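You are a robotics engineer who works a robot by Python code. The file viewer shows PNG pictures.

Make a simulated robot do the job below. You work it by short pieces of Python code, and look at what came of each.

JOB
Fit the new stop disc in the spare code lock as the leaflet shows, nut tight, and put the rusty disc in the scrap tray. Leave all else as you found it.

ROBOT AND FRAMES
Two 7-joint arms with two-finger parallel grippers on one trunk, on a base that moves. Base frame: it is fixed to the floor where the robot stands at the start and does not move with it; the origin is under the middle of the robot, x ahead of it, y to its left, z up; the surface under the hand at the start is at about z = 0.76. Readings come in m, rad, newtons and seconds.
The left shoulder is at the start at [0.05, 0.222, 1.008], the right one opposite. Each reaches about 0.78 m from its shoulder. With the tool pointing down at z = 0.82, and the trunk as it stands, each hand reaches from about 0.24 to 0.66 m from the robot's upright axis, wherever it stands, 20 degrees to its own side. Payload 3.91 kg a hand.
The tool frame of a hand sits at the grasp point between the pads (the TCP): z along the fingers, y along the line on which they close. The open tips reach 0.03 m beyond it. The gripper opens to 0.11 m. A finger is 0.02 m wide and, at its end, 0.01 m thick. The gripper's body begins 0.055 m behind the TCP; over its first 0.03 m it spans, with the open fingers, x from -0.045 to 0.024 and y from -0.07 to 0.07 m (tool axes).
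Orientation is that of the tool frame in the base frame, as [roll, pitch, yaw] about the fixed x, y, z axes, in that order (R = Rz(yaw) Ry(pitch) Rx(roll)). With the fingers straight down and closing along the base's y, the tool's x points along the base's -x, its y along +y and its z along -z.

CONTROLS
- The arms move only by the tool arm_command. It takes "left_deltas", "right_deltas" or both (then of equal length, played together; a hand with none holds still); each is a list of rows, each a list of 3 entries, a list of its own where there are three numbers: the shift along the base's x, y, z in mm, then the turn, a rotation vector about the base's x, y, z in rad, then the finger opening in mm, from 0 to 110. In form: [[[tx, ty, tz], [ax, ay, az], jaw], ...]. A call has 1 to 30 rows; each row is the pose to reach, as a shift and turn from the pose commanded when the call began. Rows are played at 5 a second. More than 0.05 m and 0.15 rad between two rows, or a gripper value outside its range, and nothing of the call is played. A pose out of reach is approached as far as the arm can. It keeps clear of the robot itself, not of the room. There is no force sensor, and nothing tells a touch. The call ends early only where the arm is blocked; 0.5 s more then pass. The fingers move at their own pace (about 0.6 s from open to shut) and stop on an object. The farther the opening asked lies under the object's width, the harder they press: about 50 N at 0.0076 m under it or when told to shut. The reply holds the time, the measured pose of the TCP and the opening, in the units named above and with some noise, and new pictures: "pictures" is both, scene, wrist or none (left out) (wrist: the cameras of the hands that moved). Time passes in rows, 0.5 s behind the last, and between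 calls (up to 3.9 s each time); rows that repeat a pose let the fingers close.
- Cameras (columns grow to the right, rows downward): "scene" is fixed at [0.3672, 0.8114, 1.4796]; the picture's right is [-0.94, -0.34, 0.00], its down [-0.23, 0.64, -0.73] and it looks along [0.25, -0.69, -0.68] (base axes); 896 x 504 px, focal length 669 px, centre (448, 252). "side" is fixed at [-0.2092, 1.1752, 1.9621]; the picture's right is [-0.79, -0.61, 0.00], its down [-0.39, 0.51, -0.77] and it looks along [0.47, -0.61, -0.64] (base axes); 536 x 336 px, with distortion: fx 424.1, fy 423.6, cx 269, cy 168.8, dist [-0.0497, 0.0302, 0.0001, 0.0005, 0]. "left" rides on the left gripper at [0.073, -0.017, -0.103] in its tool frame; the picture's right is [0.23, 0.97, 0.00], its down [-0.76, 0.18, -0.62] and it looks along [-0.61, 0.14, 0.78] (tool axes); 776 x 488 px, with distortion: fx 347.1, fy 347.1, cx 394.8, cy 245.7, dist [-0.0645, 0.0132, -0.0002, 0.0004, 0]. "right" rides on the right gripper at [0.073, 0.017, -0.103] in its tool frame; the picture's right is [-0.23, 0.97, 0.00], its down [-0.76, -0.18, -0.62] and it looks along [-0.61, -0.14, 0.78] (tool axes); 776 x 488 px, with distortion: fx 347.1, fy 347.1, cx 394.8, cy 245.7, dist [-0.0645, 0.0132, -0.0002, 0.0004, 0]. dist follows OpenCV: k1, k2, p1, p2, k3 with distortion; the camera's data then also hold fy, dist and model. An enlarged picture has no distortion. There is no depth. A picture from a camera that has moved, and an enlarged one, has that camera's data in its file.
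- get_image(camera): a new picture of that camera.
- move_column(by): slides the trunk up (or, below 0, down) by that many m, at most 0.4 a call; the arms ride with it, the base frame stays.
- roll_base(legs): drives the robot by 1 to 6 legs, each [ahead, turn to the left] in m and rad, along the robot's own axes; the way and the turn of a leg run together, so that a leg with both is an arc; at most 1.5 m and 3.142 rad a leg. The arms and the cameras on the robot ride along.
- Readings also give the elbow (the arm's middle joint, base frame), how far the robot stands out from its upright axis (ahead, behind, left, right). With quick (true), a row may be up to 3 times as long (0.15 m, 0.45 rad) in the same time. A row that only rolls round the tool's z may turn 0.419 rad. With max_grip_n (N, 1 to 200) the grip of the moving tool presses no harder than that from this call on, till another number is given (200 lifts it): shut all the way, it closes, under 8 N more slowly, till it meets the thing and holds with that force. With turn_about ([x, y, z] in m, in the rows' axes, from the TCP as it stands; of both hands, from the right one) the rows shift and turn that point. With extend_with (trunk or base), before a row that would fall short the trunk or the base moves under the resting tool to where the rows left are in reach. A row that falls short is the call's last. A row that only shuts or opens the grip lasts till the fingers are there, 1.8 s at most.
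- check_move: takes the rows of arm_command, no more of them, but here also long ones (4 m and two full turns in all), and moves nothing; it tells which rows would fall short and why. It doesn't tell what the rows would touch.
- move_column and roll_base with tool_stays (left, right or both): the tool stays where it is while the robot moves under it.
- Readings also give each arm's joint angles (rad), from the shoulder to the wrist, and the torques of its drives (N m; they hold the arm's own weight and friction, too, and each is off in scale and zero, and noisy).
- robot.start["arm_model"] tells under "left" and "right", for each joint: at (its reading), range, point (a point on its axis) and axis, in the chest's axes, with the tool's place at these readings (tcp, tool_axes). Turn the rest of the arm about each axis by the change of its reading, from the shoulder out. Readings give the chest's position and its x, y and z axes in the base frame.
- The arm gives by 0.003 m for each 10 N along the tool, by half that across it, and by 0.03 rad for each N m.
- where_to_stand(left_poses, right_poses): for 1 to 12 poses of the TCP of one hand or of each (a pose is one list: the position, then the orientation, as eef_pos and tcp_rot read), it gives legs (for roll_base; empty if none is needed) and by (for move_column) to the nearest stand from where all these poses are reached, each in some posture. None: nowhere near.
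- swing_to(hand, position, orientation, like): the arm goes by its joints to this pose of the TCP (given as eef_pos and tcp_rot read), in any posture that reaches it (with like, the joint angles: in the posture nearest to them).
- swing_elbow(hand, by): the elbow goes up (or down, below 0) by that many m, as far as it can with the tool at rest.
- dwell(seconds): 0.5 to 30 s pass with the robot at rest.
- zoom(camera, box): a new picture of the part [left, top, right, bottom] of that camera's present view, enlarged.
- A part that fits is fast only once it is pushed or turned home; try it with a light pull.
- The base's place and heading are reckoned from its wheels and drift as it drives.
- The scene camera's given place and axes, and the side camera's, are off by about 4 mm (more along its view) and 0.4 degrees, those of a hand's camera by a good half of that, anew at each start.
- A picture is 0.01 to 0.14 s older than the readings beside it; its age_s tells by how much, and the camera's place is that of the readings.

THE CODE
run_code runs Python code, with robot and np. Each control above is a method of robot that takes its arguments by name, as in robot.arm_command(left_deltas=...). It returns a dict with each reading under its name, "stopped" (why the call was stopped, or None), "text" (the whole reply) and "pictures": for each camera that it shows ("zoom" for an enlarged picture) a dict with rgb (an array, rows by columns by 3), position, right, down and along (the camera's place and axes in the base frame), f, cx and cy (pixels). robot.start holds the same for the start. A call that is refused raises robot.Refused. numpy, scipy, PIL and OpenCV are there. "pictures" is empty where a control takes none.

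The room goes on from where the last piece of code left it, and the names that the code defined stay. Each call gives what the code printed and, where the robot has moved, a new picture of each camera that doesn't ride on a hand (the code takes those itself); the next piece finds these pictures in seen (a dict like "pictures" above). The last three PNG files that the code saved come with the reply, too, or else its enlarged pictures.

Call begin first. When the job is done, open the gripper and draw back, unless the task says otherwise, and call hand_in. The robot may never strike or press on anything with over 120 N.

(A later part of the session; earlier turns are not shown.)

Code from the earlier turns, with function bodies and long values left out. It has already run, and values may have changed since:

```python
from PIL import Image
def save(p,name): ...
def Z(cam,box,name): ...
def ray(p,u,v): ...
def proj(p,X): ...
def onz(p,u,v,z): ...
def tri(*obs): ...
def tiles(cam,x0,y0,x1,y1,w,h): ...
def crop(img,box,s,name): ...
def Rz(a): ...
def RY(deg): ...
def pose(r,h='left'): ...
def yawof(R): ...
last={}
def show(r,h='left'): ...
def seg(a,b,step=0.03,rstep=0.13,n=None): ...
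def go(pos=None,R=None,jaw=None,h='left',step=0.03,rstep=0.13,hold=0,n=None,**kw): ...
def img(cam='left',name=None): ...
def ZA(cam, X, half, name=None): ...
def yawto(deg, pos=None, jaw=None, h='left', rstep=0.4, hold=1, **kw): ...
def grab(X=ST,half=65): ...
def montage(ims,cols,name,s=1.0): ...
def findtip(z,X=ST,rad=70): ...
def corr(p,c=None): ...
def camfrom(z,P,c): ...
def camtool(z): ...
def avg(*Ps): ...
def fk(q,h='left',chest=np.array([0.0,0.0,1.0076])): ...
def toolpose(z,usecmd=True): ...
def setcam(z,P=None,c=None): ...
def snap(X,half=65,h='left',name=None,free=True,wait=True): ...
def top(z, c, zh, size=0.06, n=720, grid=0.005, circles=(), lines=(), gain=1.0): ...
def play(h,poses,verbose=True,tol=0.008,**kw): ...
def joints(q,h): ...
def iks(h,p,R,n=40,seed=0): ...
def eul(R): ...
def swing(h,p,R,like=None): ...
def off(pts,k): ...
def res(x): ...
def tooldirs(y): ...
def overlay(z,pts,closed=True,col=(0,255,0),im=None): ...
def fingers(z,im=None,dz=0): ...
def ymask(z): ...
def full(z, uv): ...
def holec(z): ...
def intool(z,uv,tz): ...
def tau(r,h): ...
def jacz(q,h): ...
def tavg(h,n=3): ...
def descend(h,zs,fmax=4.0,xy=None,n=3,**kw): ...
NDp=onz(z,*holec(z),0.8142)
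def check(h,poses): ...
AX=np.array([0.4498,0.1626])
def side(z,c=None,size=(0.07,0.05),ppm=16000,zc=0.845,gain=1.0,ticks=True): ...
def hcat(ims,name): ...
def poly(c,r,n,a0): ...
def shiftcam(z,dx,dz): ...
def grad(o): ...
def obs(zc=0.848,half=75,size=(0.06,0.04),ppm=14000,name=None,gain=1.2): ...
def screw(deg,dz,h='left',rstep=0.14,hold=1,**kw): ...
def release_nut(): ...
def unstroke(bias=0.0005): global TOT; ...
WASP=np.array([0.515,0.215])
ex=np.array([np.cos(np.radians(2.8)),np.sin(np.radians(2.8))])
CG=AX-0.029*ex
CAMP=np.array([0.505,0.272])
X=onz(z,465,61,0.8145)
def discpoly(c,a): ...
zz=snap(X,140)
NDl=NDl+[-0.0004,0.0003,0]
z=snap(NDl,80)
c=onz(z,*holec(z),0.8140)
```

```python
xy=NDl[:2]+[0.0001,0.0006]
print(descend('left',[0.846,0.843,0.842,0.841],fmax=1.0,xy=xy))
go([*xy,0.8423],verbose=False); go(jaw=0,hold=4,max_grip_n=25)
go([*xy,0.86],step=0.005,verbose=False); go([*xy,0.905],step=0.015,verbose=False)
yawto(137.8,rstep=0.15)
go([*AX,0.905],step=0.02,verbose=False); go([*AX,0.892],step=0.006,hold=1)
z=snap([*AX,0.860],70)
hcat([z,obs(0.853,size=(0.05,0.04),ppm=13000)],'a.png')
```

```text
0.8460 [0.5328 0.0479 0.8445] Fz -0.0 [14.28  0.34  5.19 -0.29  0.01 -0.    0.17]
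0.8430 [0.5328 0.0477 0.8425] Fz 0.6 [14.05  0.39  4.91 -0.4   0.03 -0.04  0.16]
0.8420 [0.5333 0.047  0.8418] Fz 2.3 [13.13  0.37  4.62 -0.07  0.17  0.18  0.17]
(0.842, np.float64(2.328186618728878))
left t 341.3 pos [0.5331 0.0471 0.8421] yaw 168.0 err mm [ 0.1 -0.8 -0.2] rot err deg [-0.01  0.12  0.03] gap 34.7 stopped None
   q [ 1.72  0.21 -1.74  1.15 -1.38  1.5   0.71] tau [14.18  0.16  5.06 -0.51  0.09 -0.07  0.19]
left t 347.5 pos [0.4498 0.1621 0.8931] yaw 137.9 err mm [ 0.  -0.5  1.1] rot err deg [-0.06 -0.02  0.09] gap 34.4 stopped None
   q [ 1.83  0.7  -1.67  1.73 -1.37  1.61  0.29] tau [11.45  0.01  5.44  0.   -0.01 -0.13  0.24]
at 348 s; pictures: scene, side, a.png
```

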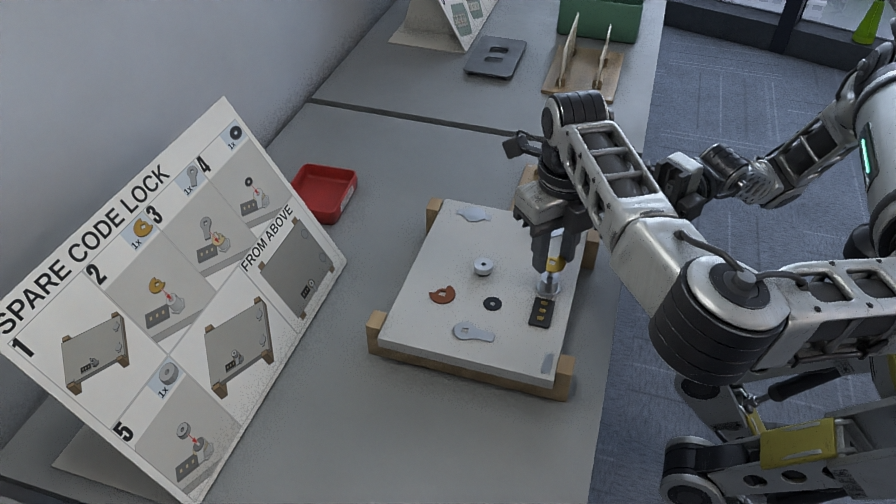

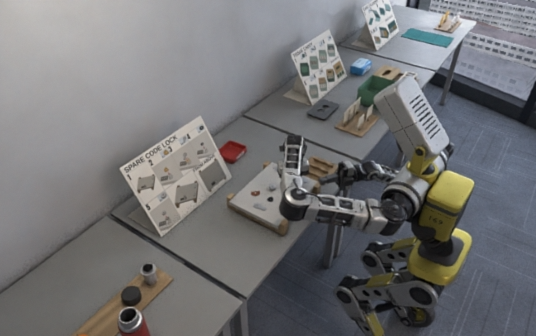

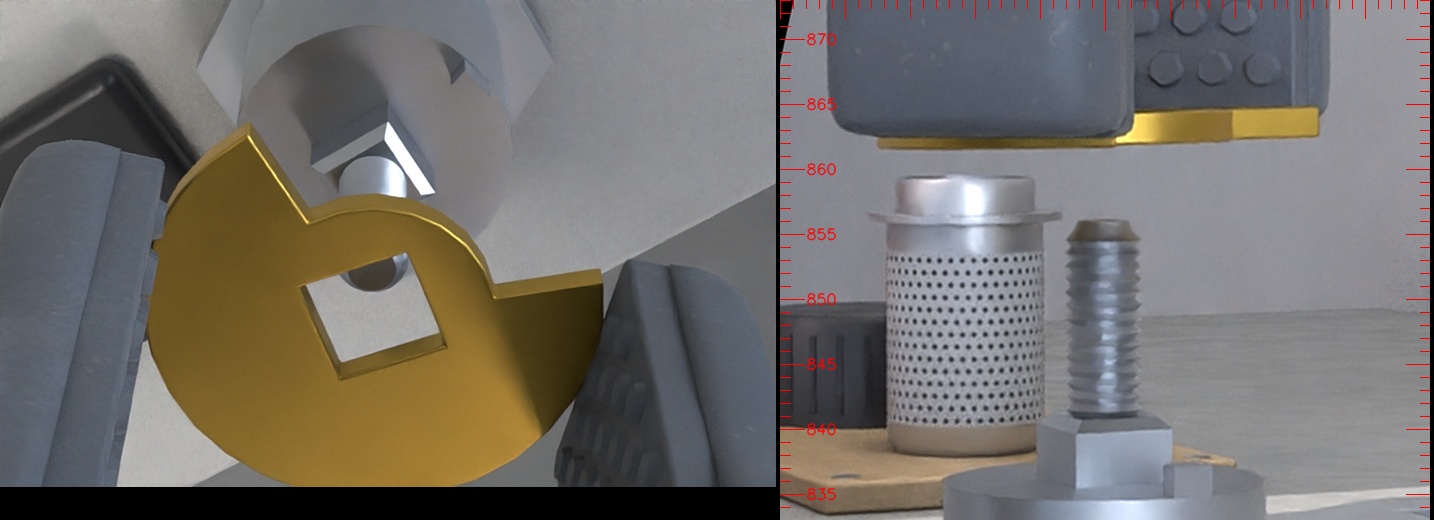

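```python
def sqfit(P):
    P=np.array(P)[:,:2]; c=P.mean(0); d=P-c; a=np.angle(np.sum(np.exp(4j*(np.arctan2(d[:,1],d[:,0])-np.pi/4))))/4
    return c,np.degrees(a),np.hypot(*d.T).mean()*np.sqrt(2)*1000
zt_=z['P'][0][2]-0.0278
H=[onz(z,*p,zt_) for p in [(301,286),(407,253),(448,347),(339,380)]]; print(sqfit(H), z['P'][0])
print('notch',[np.degrees(np.arctan2(*(onz(z,*p,zt_)[:2]-sqfit(H)[0])[::-1])) for p in [(247,137),(603,285)]])
print('stud',onz(z,373,266,0.8561))
hcat([top(z,AX,zt_,0.04,640,lines=[discpoly(AX,2.8),poly(AX,0.00636,4,47.8)],gain=1.2),top(z,AX,0.840,0.03,640,lines=[poly(AX,0.00566,4,47.8)])],'a.png')
```

```text
(array([0.4504, 0.162 ]), np.float64(-9.526936112012272), np.float64(8.874148623472939)) [0.4496 0.1628 0.8929]
notch [np.float64(2.025183855958181), np.float64(-109.96829633318299)]
stud [0.45   0.1623 0.8561]
at 348 s; pictures: a.png
```

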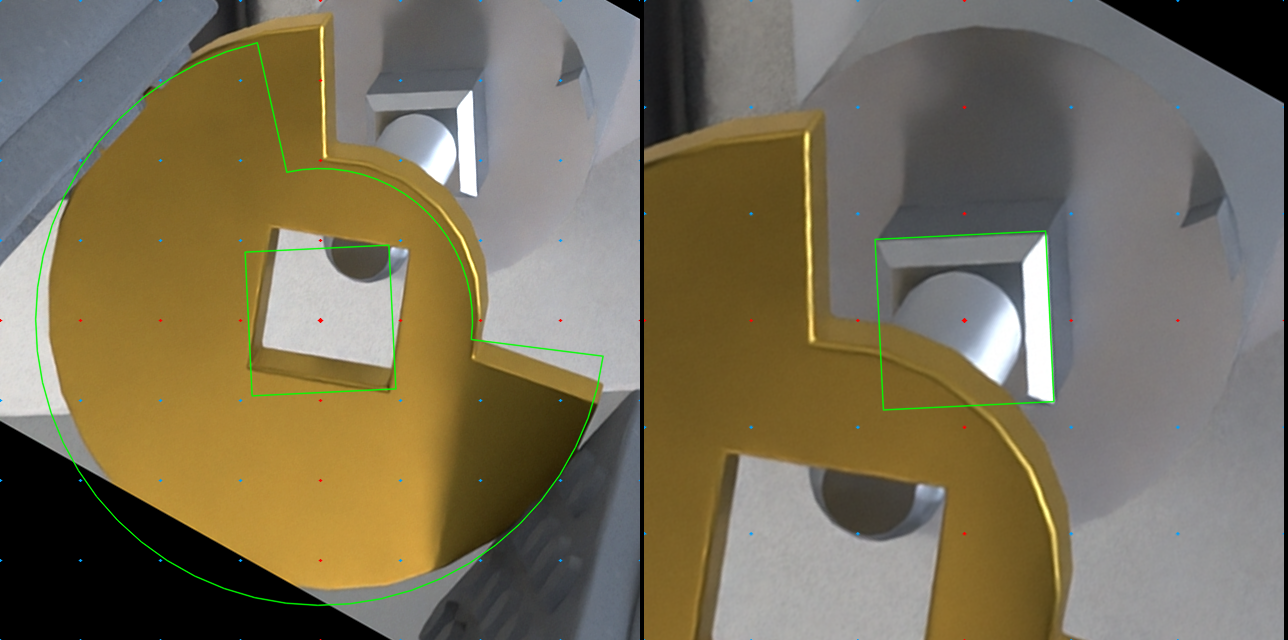

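```python
yawto(150.1,rstep=0.08)
xy=AX+[-0.0006,0.0004]
go([*xy,0.889],hold=1,verbose=False)
z=snap([*AX,0.858],70); o1=top(z,AX,z['P'][0][2]-0.028,0.04,560,lines=[discpoly(AX,2.8),poly(AX,0.00636,4,47.8)],gain=1.2)
go([*xy,0.8735],step=0.002,hold=1)
z=snap([*AX,0.845],70); zt_=z['P'][0][2]-0.028
hcat([o1,top(z,AX,zt_,0.04,560,lines=[discpoly(AX,2.8),poly(AX,0.00636,4,47.8)],gain=1.2)],'a.png'); obs(0.846,size=(0.06,0.025),ppm=16000,name='b.png');
```

```text
left t 352.0 pos [0.448  0.1621 0.8741] yaw 150.1 err mm [-1.2 -0.9  0.6] rot err deg [ 0.02 -0.14 -0.01] gap 34.4 stopped None
   q [ 1.8   0.7  -1.69  1.75 -1.4   1.57  0.51] tau [11.14 -0.47  5.59 -0.39  0.01 -0.05  0.18]
at 353 s; pictures: scene, side, a.png, b.png
```

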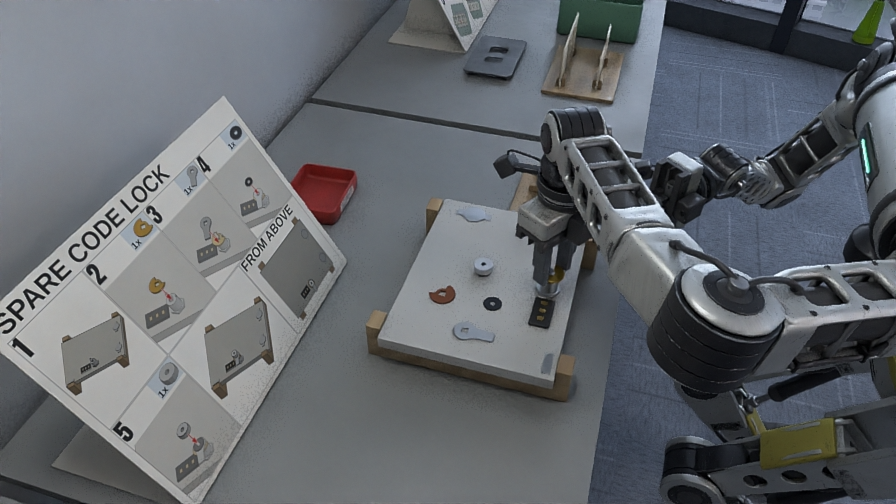

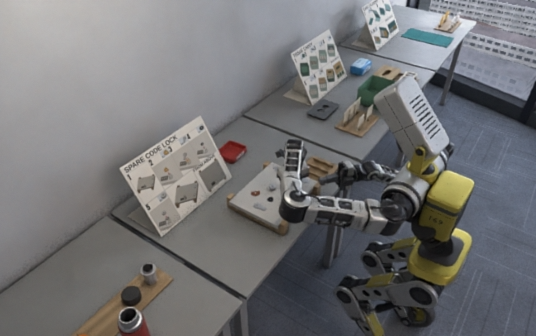

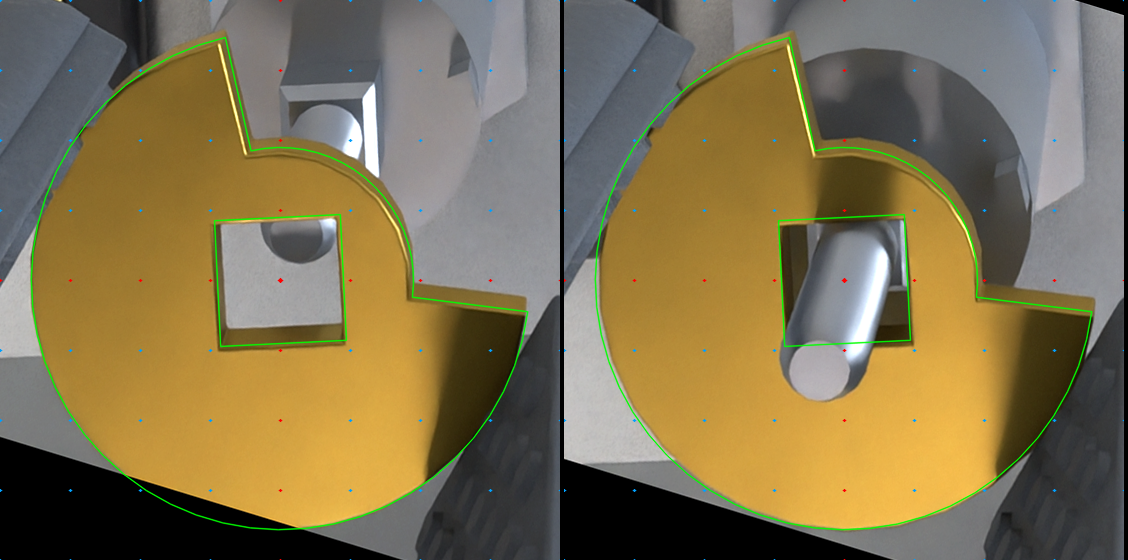

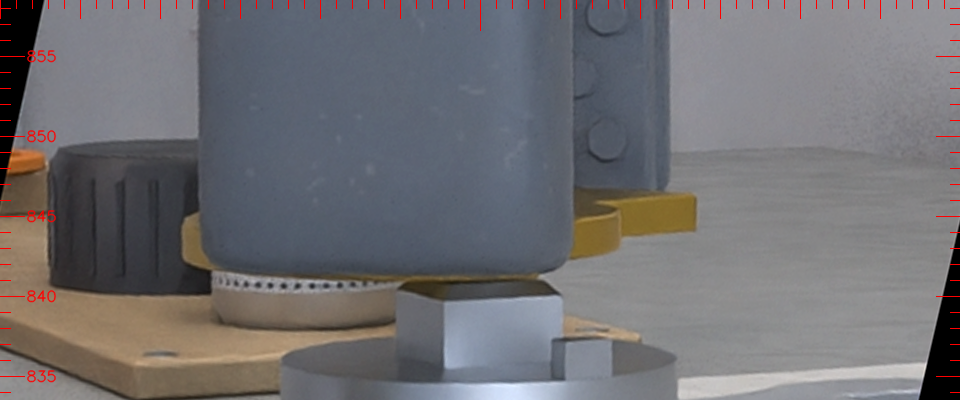

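```python
xy=xy+[0.0006,-0.0001]
print(descend('left',[0.8725,0.871,0.8695,0.868,0.867,0.866,0.865],fmax=2.0,xy=xy))
z=snap([*AX,0.839],70,free=False)
hcat([top(z,AX,0.8386,0.04,560,lines=[discpoly(AX,2.8),poly(AX,0.00636,4,47.8)],gain=1.2),obs(0.842,size=(0.05,0.025),ppm=16000)],'a.png')
```

```text
0.8725 [0.4489 0.1632 0.8729] Fz -0.0 [11.54 -0.51  5.72 -0.25  0.07 -0.04  0.17]
0.8710 [0.4492 0.1629 0.8719] Fz -0.1 [11.47 -0.45  5.92 -0.24  0.04 -0.04  0.18]
0.8695 [0.4499 0.1627 0.87  ] Fz -0.2 [11.52 -0.03  5.91 -0.22 -0.03 -0.07  0.2 ]
0.8680 [0.4501 0.1621 0.8685] Fz -0.2 [11.58 -0.4   5.87 -0.26  0.04 -0.05  0.16]
0.8670 [0.4497 0.1628 0.8672] Fz 0.2 [11.26 -0.37  5.91 -0.08  0.05 -0.06  0.18]
0.8660 [0.4494 0.1634 0.8669] Fz 1.4 [10.92 -0.34  5.35 -0.24  0.06 -0.05  0.18]
0.8650 [0.4494 0.1634 0.8668] Fz 2.3 [10.5  -0.56  5.16 -0.16  0.1  -0.02  0.18]
(0.865, np.float64(2.3318631212550978))
at 367 s; pictures: scene, side, a.png
```

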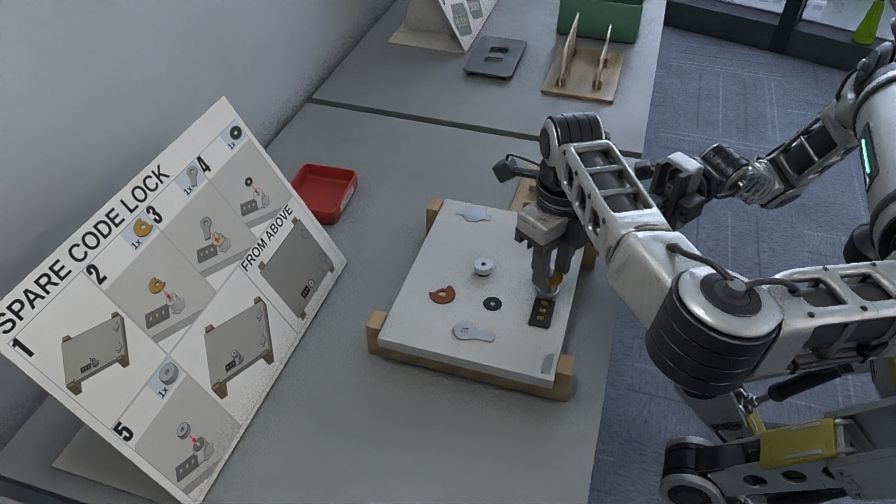

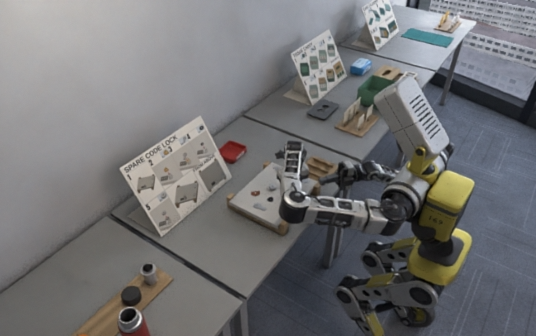

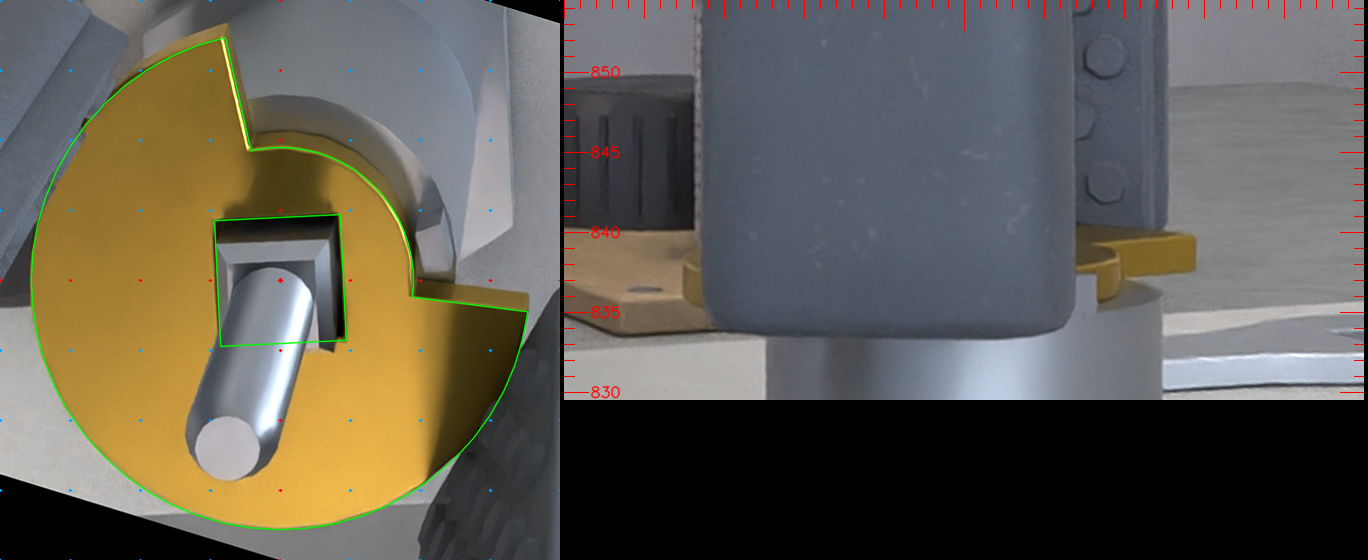

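```python
go([*xy,0.8662],verbose=False); go(jaw=46,hold=2,verbose=False); go([*xy,0.905],step=0.01,verbose=False)
o=obs(0.842,size=(0.05,0.03),ppm=16000)
yawto(182.8); go([*CAMP,0.905],step=0.025,jaw=26,verbose=False); go([*CAMP,0.858],step=0.012,hold=1)
zc=snap([*(CAMP+0.017*ex),0.8145],110)
def campoly(c,a):
    R=Rz(np.radians(a))[:2,:2]; t=np.radians(np.linspace(-120,120,17))
    P=np.r_[np.c_[0.0142*np.cos(t),0.0142*np.sin(t)],[[-0.0157,0.0079],[-0.0387,0.0069],[-0.0387,-0.0069],[-0.0157,-0.0079]]]
    return P@R.T+np.array(c[:2])
ch=CAMP+0.029*ex
hcat([o,top(zc,CAMP+0.017*ex,0.8145,0.07,700,lines=[campoly(ch,2.8),poly(ch,0.00636,4,47.8)])],'a.png')
```

```text
left t 372.8 pos [0.5047 0.2726 0.8576] yaw -176.8 err mm [-0.3  0.6 -0.4] rot err deg [-0.21 -0.01  0.35] gap 26.0 stopped None
   q [ 1.79  0.83 -1.77  1.48 -1.42  1.54  0.69] tau [12.26 -0.15  6.13  0.02  0.09  0.05  0.21]
at 373 s; pictures: scene, side, a.png
```

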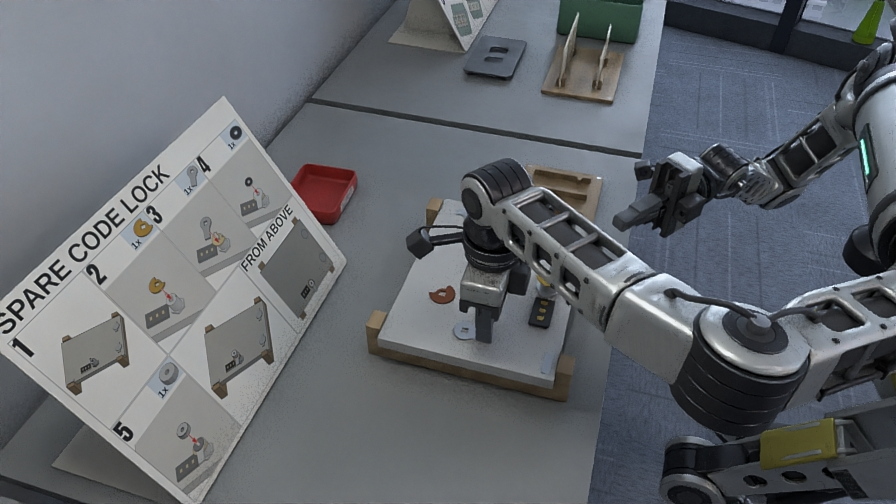

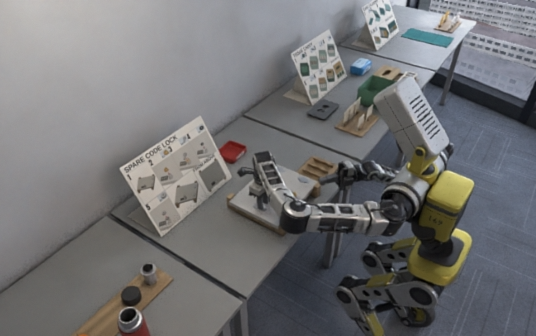

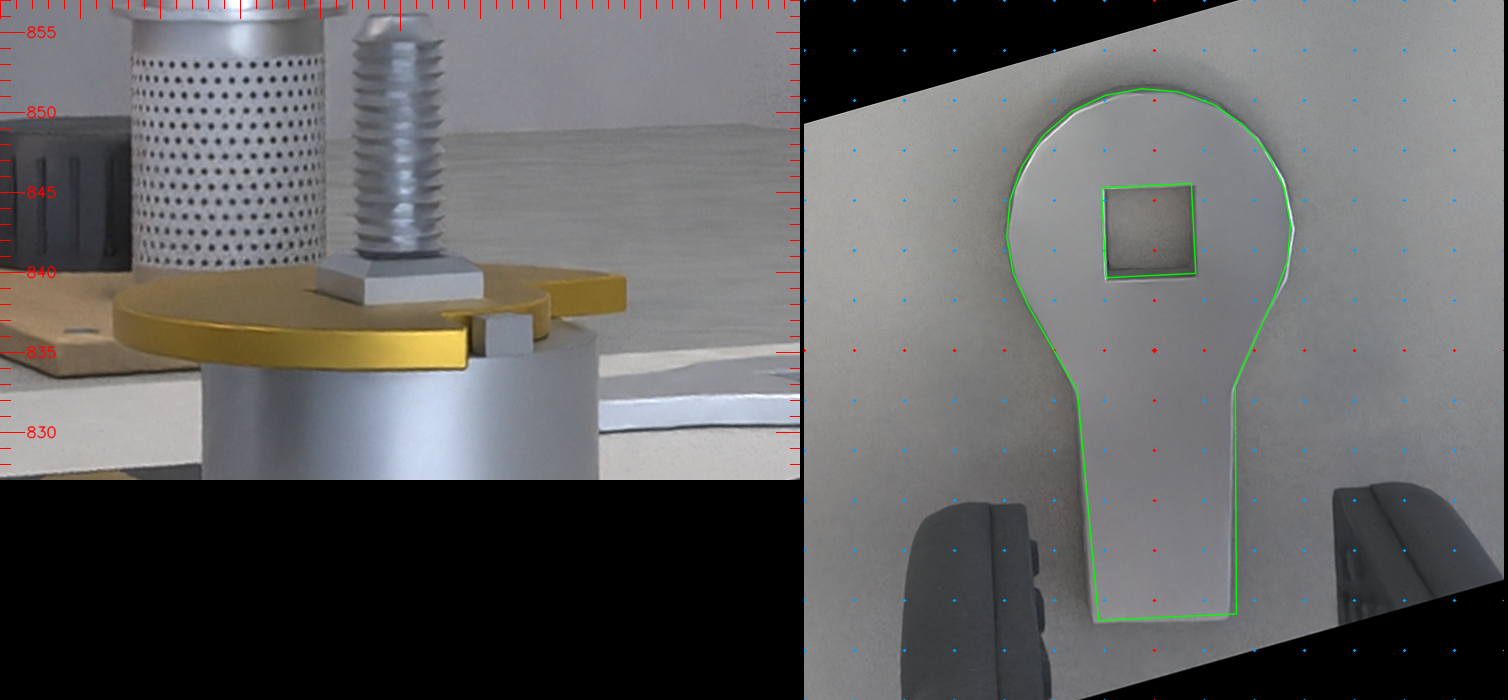

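```python
xy=CAMP+[-0.0002,0.0004]
go([*xy,0.846],step=0.006,verbose=False)
print(descend('left',[0.845,0.843,0.842,0.841],fmax=1.0,xy=xy))
go([*xy,0.8421],verbose=False); go(jaw=0,hold=4,max_grip_n=25)
go([*xy,0.86],step=0.005,verbose=False); go([*xy,0.905],step=0.015,verbose=False)
go([*CG,0.905],step=0.02,verbose=False); go([*CG,0.891],step=0.006,hold=1)
z=snap([*AX,0.858],80); zt_=z['P'][0][2]-0.0278
hcat([top(z,AX,zt_,0.04,640,lines=[campoly(AX,2.8),poly(AX,0.00636,4,47.8)]),obs(0.853,size=(0.06,0.04),ppm=13000,half=90)],'a.png')
```

```text
0.8450 [0.5048 0.2739 0.8452] Fz -0.0 [11.79 -0.96  5.65 -0.17  0.05 -0.01  0.16]
0.8430 [0.5046 0.2727 0.8422] Fz -0.2 [11.82 -0.86  5.82  0.07  0.07 -0.02  0.19]
0.8420 [0.5045 0.2722 0.8415] Fz 0.5 [11.62 -1.28  5.42  0.16  0.13 -0.23  0.15]
0.8410 [0.5045 0.2722 0.8415] Fz 2.2 [10.73 -0.99  5.14  0.04  0.14 -0.08  0.16]
(0.841, np.float64(2.1573268197458257))
left t 384.0 pos [0.5046 0.2727 0.8421] yaw -177.0 err mm [-0.2  0.3  0. ] rot err deg [-0.03 -0.    0.18] gap 14.1 stopped None
   q [ 1.76  0.83 -1.78  1.48 -1.44  1.52  0.69] tau [11.95 -1.23  5.76 -0.11  0.1  -0.1   0.19]
left t 389.0 pos [0.4211 0.1624 0.8913] yaw -176.9 err mm [0.3 1.2 0.3] rot err deg [-0.03 -0.    0.29] gap 14.1 stopped None
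   q [ 1.88  0.75 -1.71  1.86 -1.33  1.57  1.15] tau [10.35 -0.37  5.63  0.01  0.04 -0.07  0.18]
at 390 s; pictures: scene, side, a.png
```

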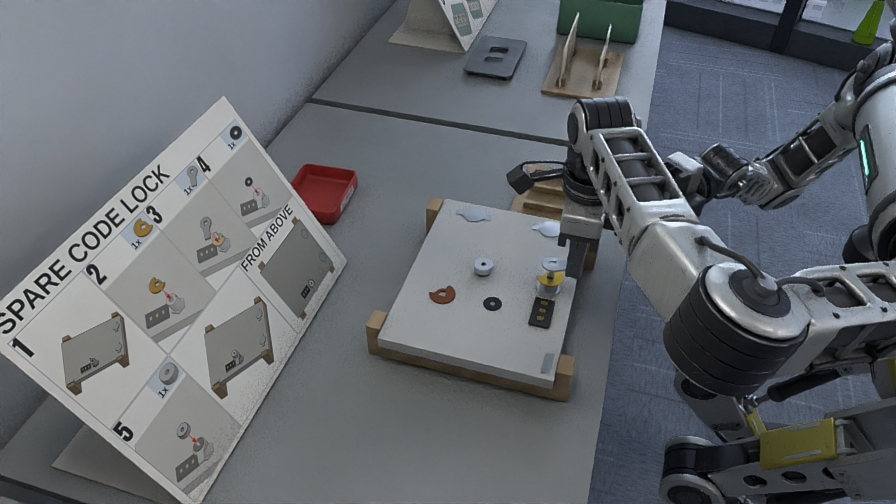

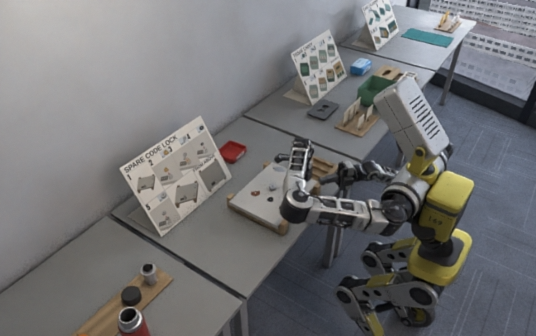

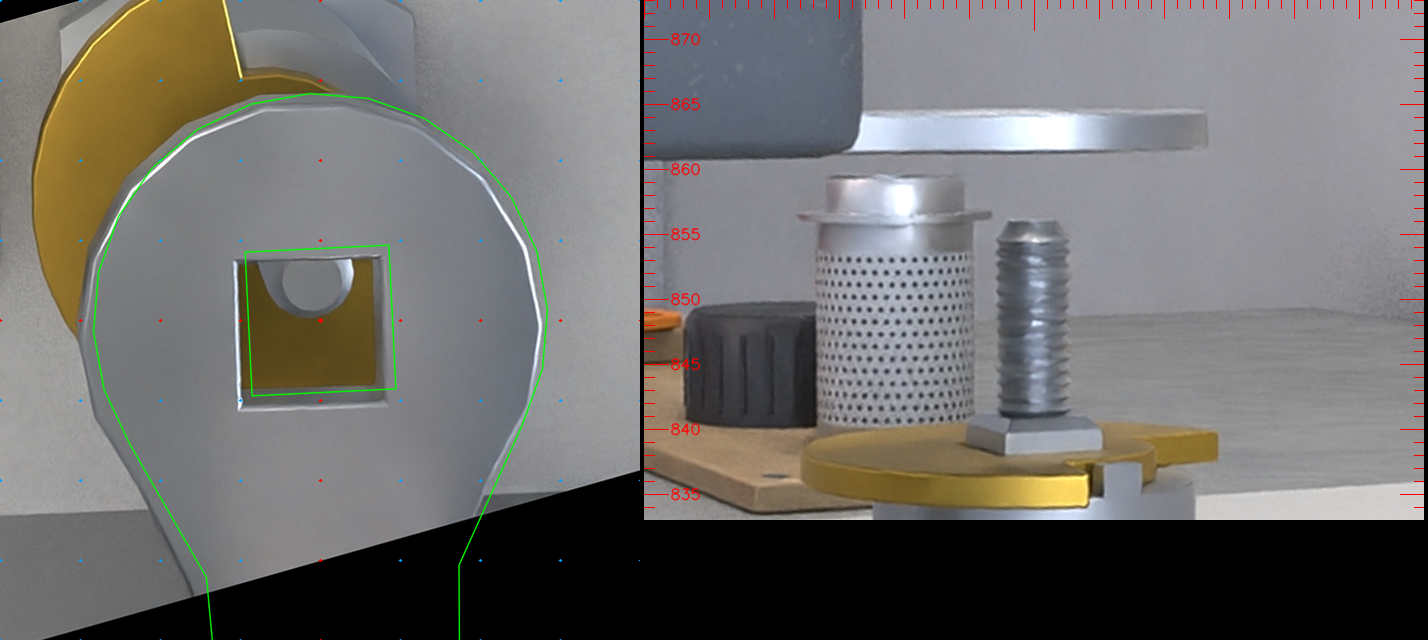

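```python
xy=CG+[0.0007,-0.0011]
yawto(183.9); go([*xy,0.889],hold=1,verbose=False)
go([*xy,0.8725],step=0.002,hold=1)
z=snap([*AX,0.845],80); zt_=z['P'][0][2]-0.0275
hcat([top(z,AX,zt_,0.04,640,lines=[campoly(AX,2.8),poly(AX,0.00636,4,47.8)]),top(z,AX,0.8561,0.012,300,circles=[(AX,0.002)],grid=0.001),obs(0.845,size=(0.05,0.025),ppm=14000,half=90)],'a.png')
```

```text
left t 392.6 pos [0.4219 0.1604 0.8727] yaw -176.2 err mm [0.4 0.3 0.2] rot err deg [ 0.04 -0.05 -0.12] gap 14.1 stopped None
   q [ 1.85  0.74 -1.73  1.87 -1.37  1.54  1.17] tau [10.41 -0.4   5.93 -0.53  0.02 -0.1   0.16]
at 393 s; pictures: scene, side, a.png
```

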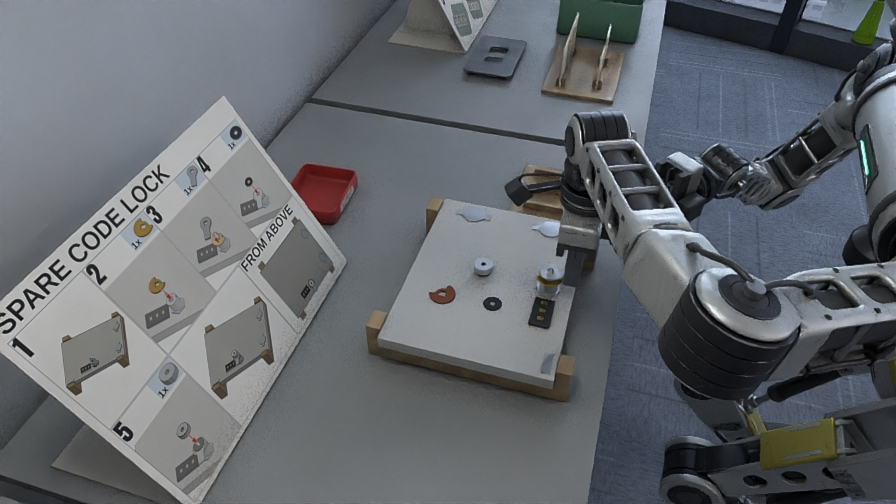

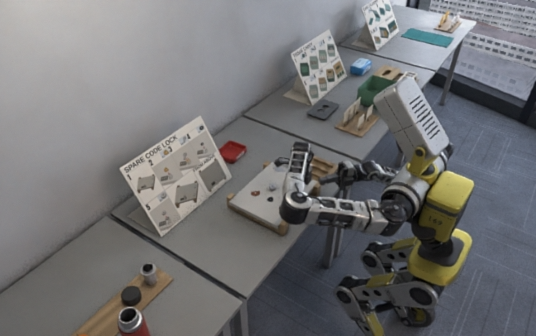

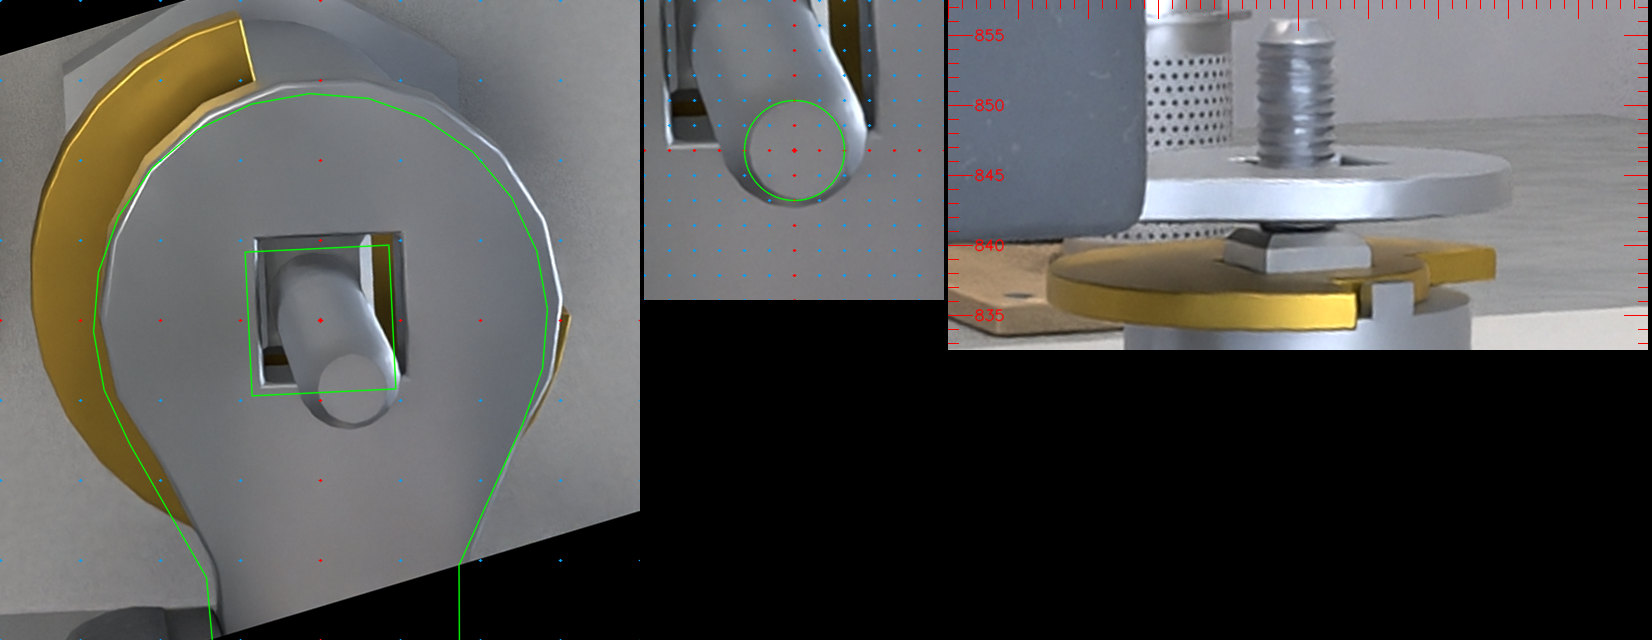

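```python
xy=xy+[-0.0006,0.0005]
print(descend('left',[0.872,0.8705,0.8695,0.8685,0.8675,0.8665],fmax=1.5,xy=xy))
z=snap([*AX,0.842],80,free=False)
hcat([top(z,AX,0.8411,0.04,640,lines=[campoly(AX,2.8),poly(AX,0.00636,4,47.8)]),obs(0.842,size=(0.05,0.025),ppm=16000,half=90)],'a.png')
```

```text
0.8720 [0.4223 0.1598 0.8718] Fz -0.0 [10.82 -0.61  5.64 -0.6   0.07 -0.02  0.18]
0.8705 [0.4213 0.1616 0.8707] Fz -0.1 [10.7  -0.76  5.91 -0.33  0.04 -0.04  0.16]
0.8695 [0.4207 0.1619 0.8706] Fz 1.1 [10.43 -0.76  5.31 -0.61 -0.08 -0.02  0.16]
0.8685 [0.421  0.1609 0.8681] Fz 0.2 [10.63 -0.8   5.75 -0.46 -0.01 -0.06  0.19]
0.8675 [0.4215 0.1606 0.8683] Fz 1.2 [10.24 -0.49  5.46 -0.39  0.03  0.    0.16]
0.8665 [0.4215 0.1606 0.8683] Fz 2.5 [ 9.87 -0.86  4.92 -0.45  0.09 -0.09  0.18]
(0.8665, np.float64(2.535424557234072))
at 406 s; pictures: scene, side, a.png
```

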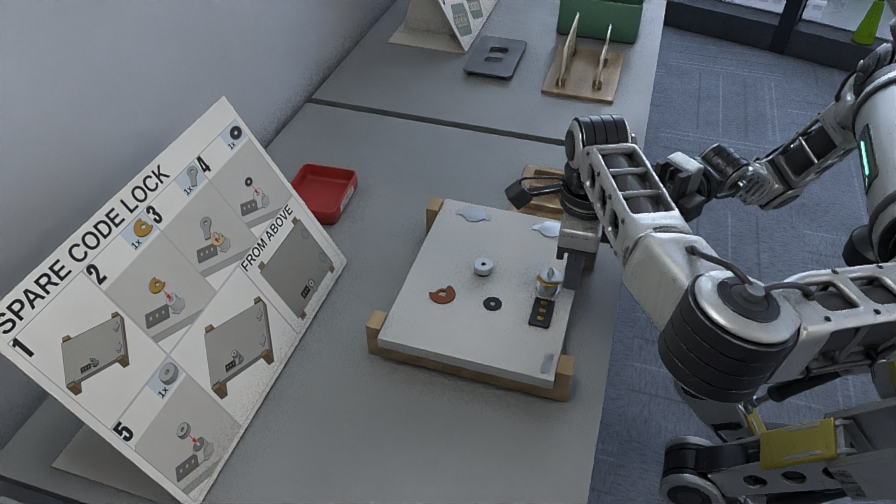

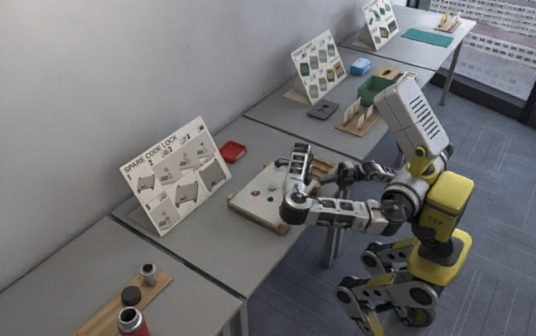

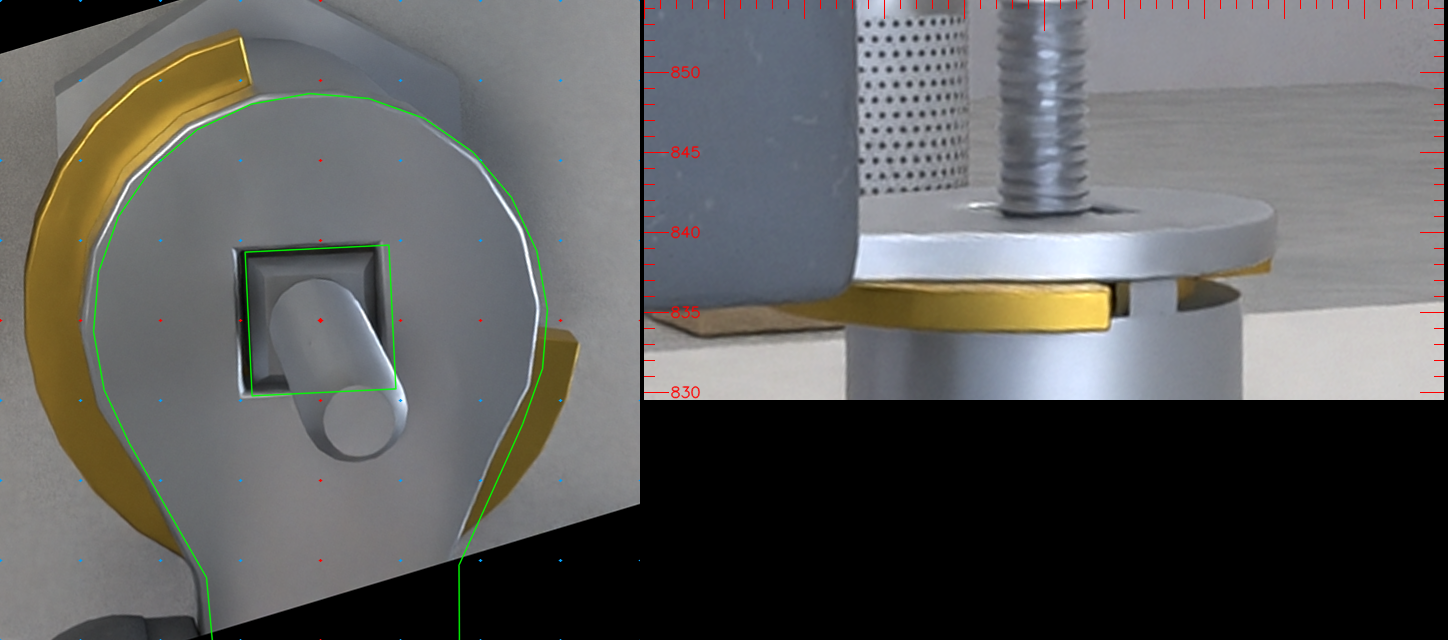

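```python
go([*xy,0.8682],verbose=False); go(jaw=26,hold=2,verbose=False); go([*xy,0.905],step=0.01,verbose=False)
o=obs(0.842,size=(0.06,0.03),ppm=14000,half=90)
yawto(250); go([*WASP,0.905],step=0.025,jaw=33,verbose=False); go([*WASP,0.855],step=0.012,hold=1)
z=snap([*WASP,0.814],70)
hcat([o,top(z,WASP,0.814,0.04,640,circles=[(WASP,0.012),(WASP,0.0036)],gain=1.6)],'a.png')
```

```text
left t 412.0 pos [0.5157 0.2148 0.854 ] yaw -109.8 err mm [ 0.7 -0.2 -1. ] rot err deg [ 0.06 -0.18  0.19] gap 33.3 stopped None
   q [ 1.85  0.67 -1.87  1.44 -1.34  1.48  1.95] tau [12.33 -0.34  5.74 -0.38 -0.01 -0.03  0.23]
at 413 s; pictures: scene, side, a.png
```

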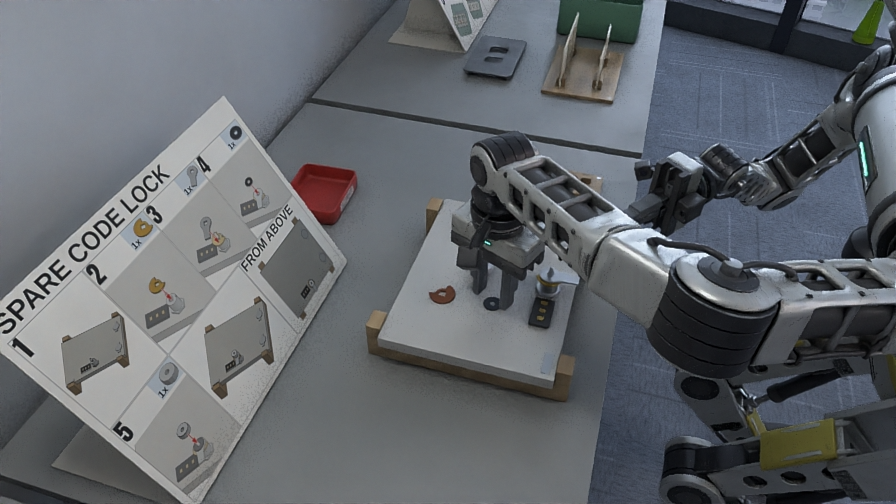

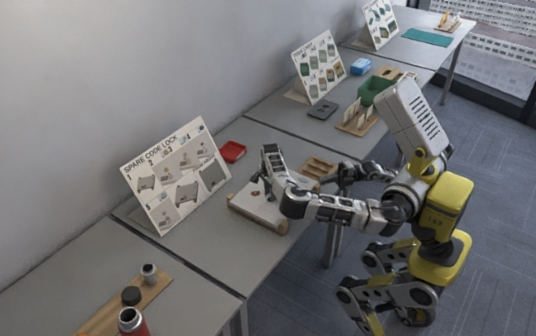

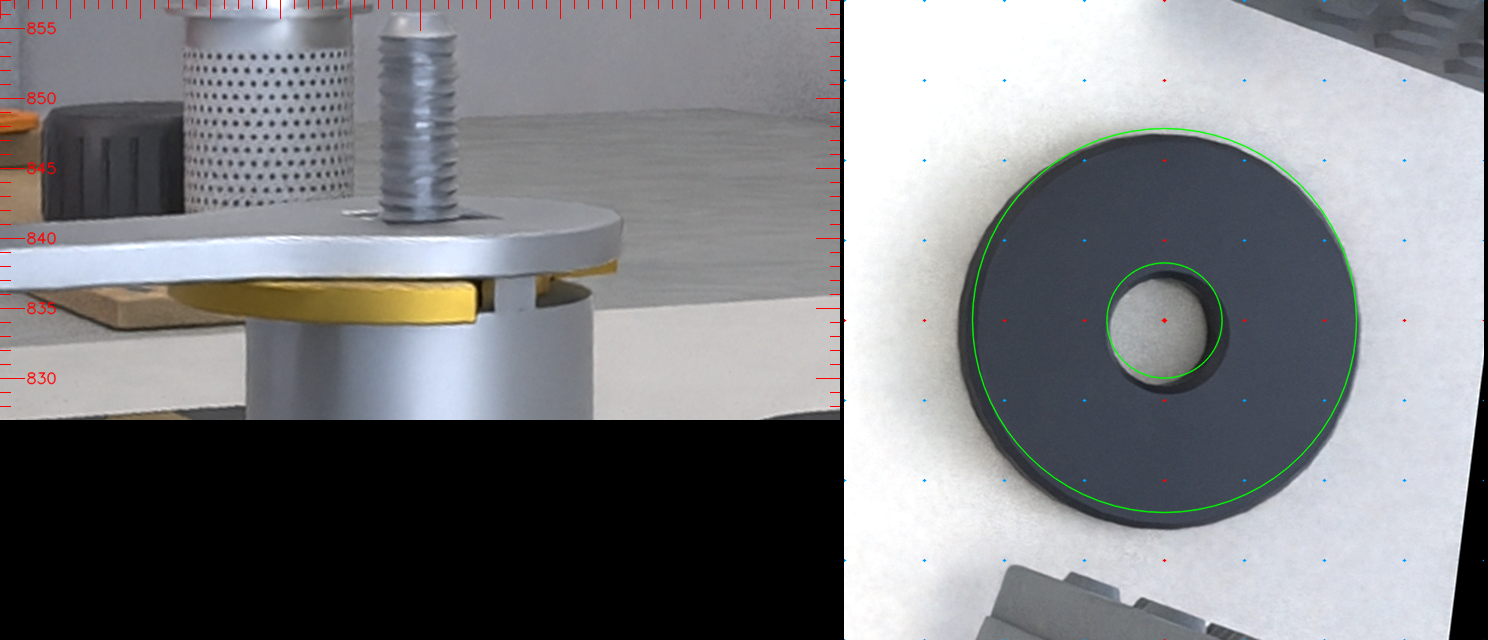

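```python
xy=WASP+[-0.0007,-0.0001]
go([*xy,0.846],step=0.006,verbose=False)
print(descend('left',[0.845,0.843,0.842,0.841],fmax=1.0,xy=xy))
go([*xy,0.8420],verbose=False); go(jaw=0,hold=4,max_grip_n=15)
go([*xy,0.86],step=0.005,verbose=False); go([*xy,0.905],step=0.015,verbose=False)
go([*AX,0.905],step=0.02,verbose=False); go([*AX,0.889],step=0.006,hold=1)
z=snap([*AX,0.860],70); zt_=z['P'][0][2]-0.028
hcat([top(z,AX,zt_,0.03,600,circles=[(AX,0.012),(AX,0.0038)],gain=1.6),top(z,AX,0.8561,0.012,300,circles=[(AX,0.002)],grid=0.001),obs(0.853,size=(0.04,0.03),ppm=16000)],'a.png')
```

```text
0.8450 [0.5134 0.2147 0.8462] Fz -0.0 [12.63 -0.83  5.67 -0.69  0.05 -0.03  0.15]
0.8430 [0.5153 0.2151 0.8432] Fz -0.2 [12.77 -0.65  5.64 -0.62  0.05 -0.02  0.19]
0.8420 [0.5137 0.2163 0.8422] Fz 0.1 [12.71 -0.94  5.5  -0.41  0.05 -0.01  0.15]
0.8410 [0.514  0.2147 0.8415] Fz 2.0 [11.72 -0.91  4.99 -0.68  0.07 -0.02  0.17]
(0.841, np.float64(2.032656682022203))
left t 423.9 pos [0.5132 0.2132 0.8417] yaw -109.8 err mm [-1.1 -1.7 -0.3] rot err deg [-0.01 -0.03  0.19] gap 22.7 stopped None
   q [ 1.83  0.67 -1.88  1.45 -1.35  1.45  1.96] tau [13.09 -1.05  5.7  -0.73  0.1  -0.02  0.11]
left t 428.5 pos [0.4476 0.162  0.8908] yaw -109.8 err mm [-2.2 -0.6  1.8] rot err deg [-0.01 -0.03  0.19] gap 22.7 stopped None
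   q [ 1.94  0.69 -1.81  1.73 -1.3   1.53  2.23] tau [10.86 -0.23  5.78 -0.79 -0.05 -0.1   0.14]
at 429 s; pictures: scene, side, a.png
```

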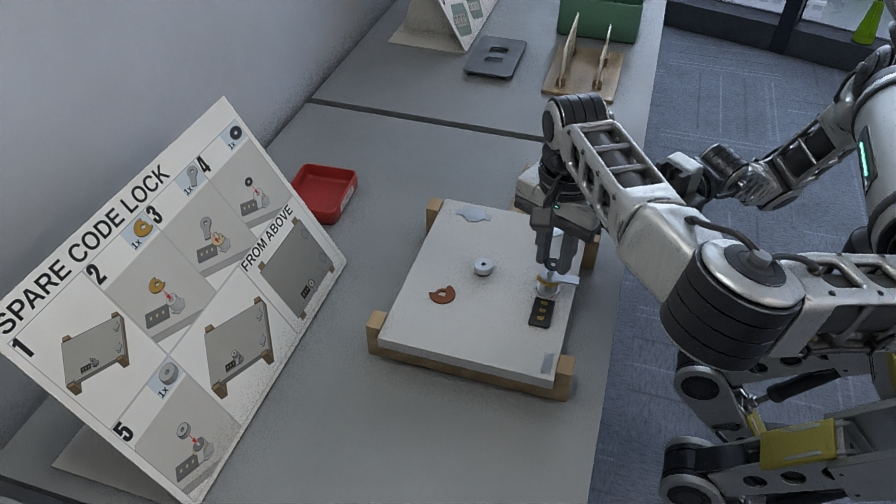

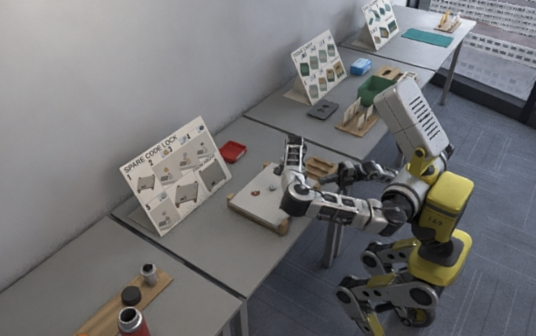

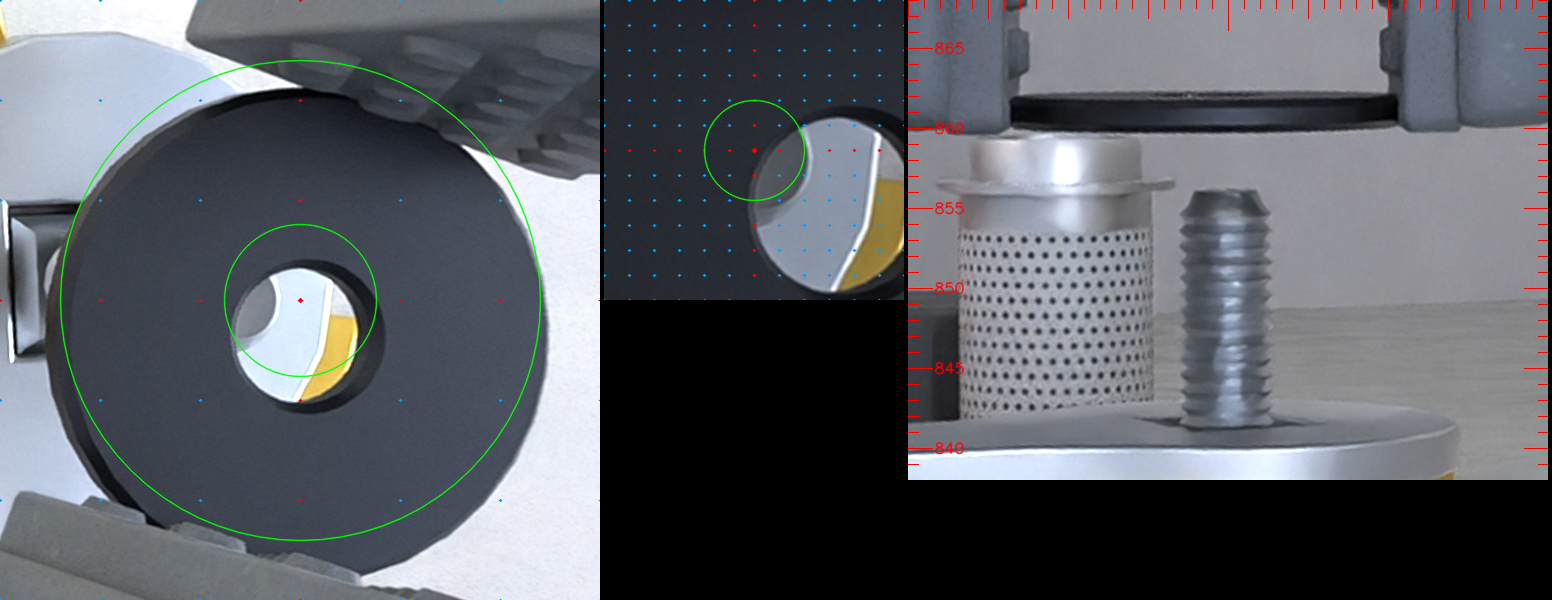

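```python
xy=AX+[0.0011,0.0]
go([*xy,0.8865],hold=2)
z=snap([*AX,0.858],70); zt_=z['P'][0][2]-0.028
hcat([top(z,AX,zt_,0.02,500,circles=[(AX,0.0038)],gain=1.6,grid=0.001),top(z,AX,0.8561,0.012,300,circles=[(AX,0.002)],grid=0.001),obs(0.853,size=(0.04,0.03),ppm=16000)],'a.png')
```

```text
left t 429.8 pos [0.4497 0.162  0.8863] yaw -109.8 err mm [-1.2 -0.6 -0.2] rot err deg [-0.01 -0.03  0.19] gap 22.7 stopped None
   q [ 1.94  0.68 -1.83  1.73 -1.3   1.51  2.23] tau [11.08 -0.38  5.64 -0.31  0.02 -0.08  0.21]
at 430 s; pictures: scene, side, a.png
```

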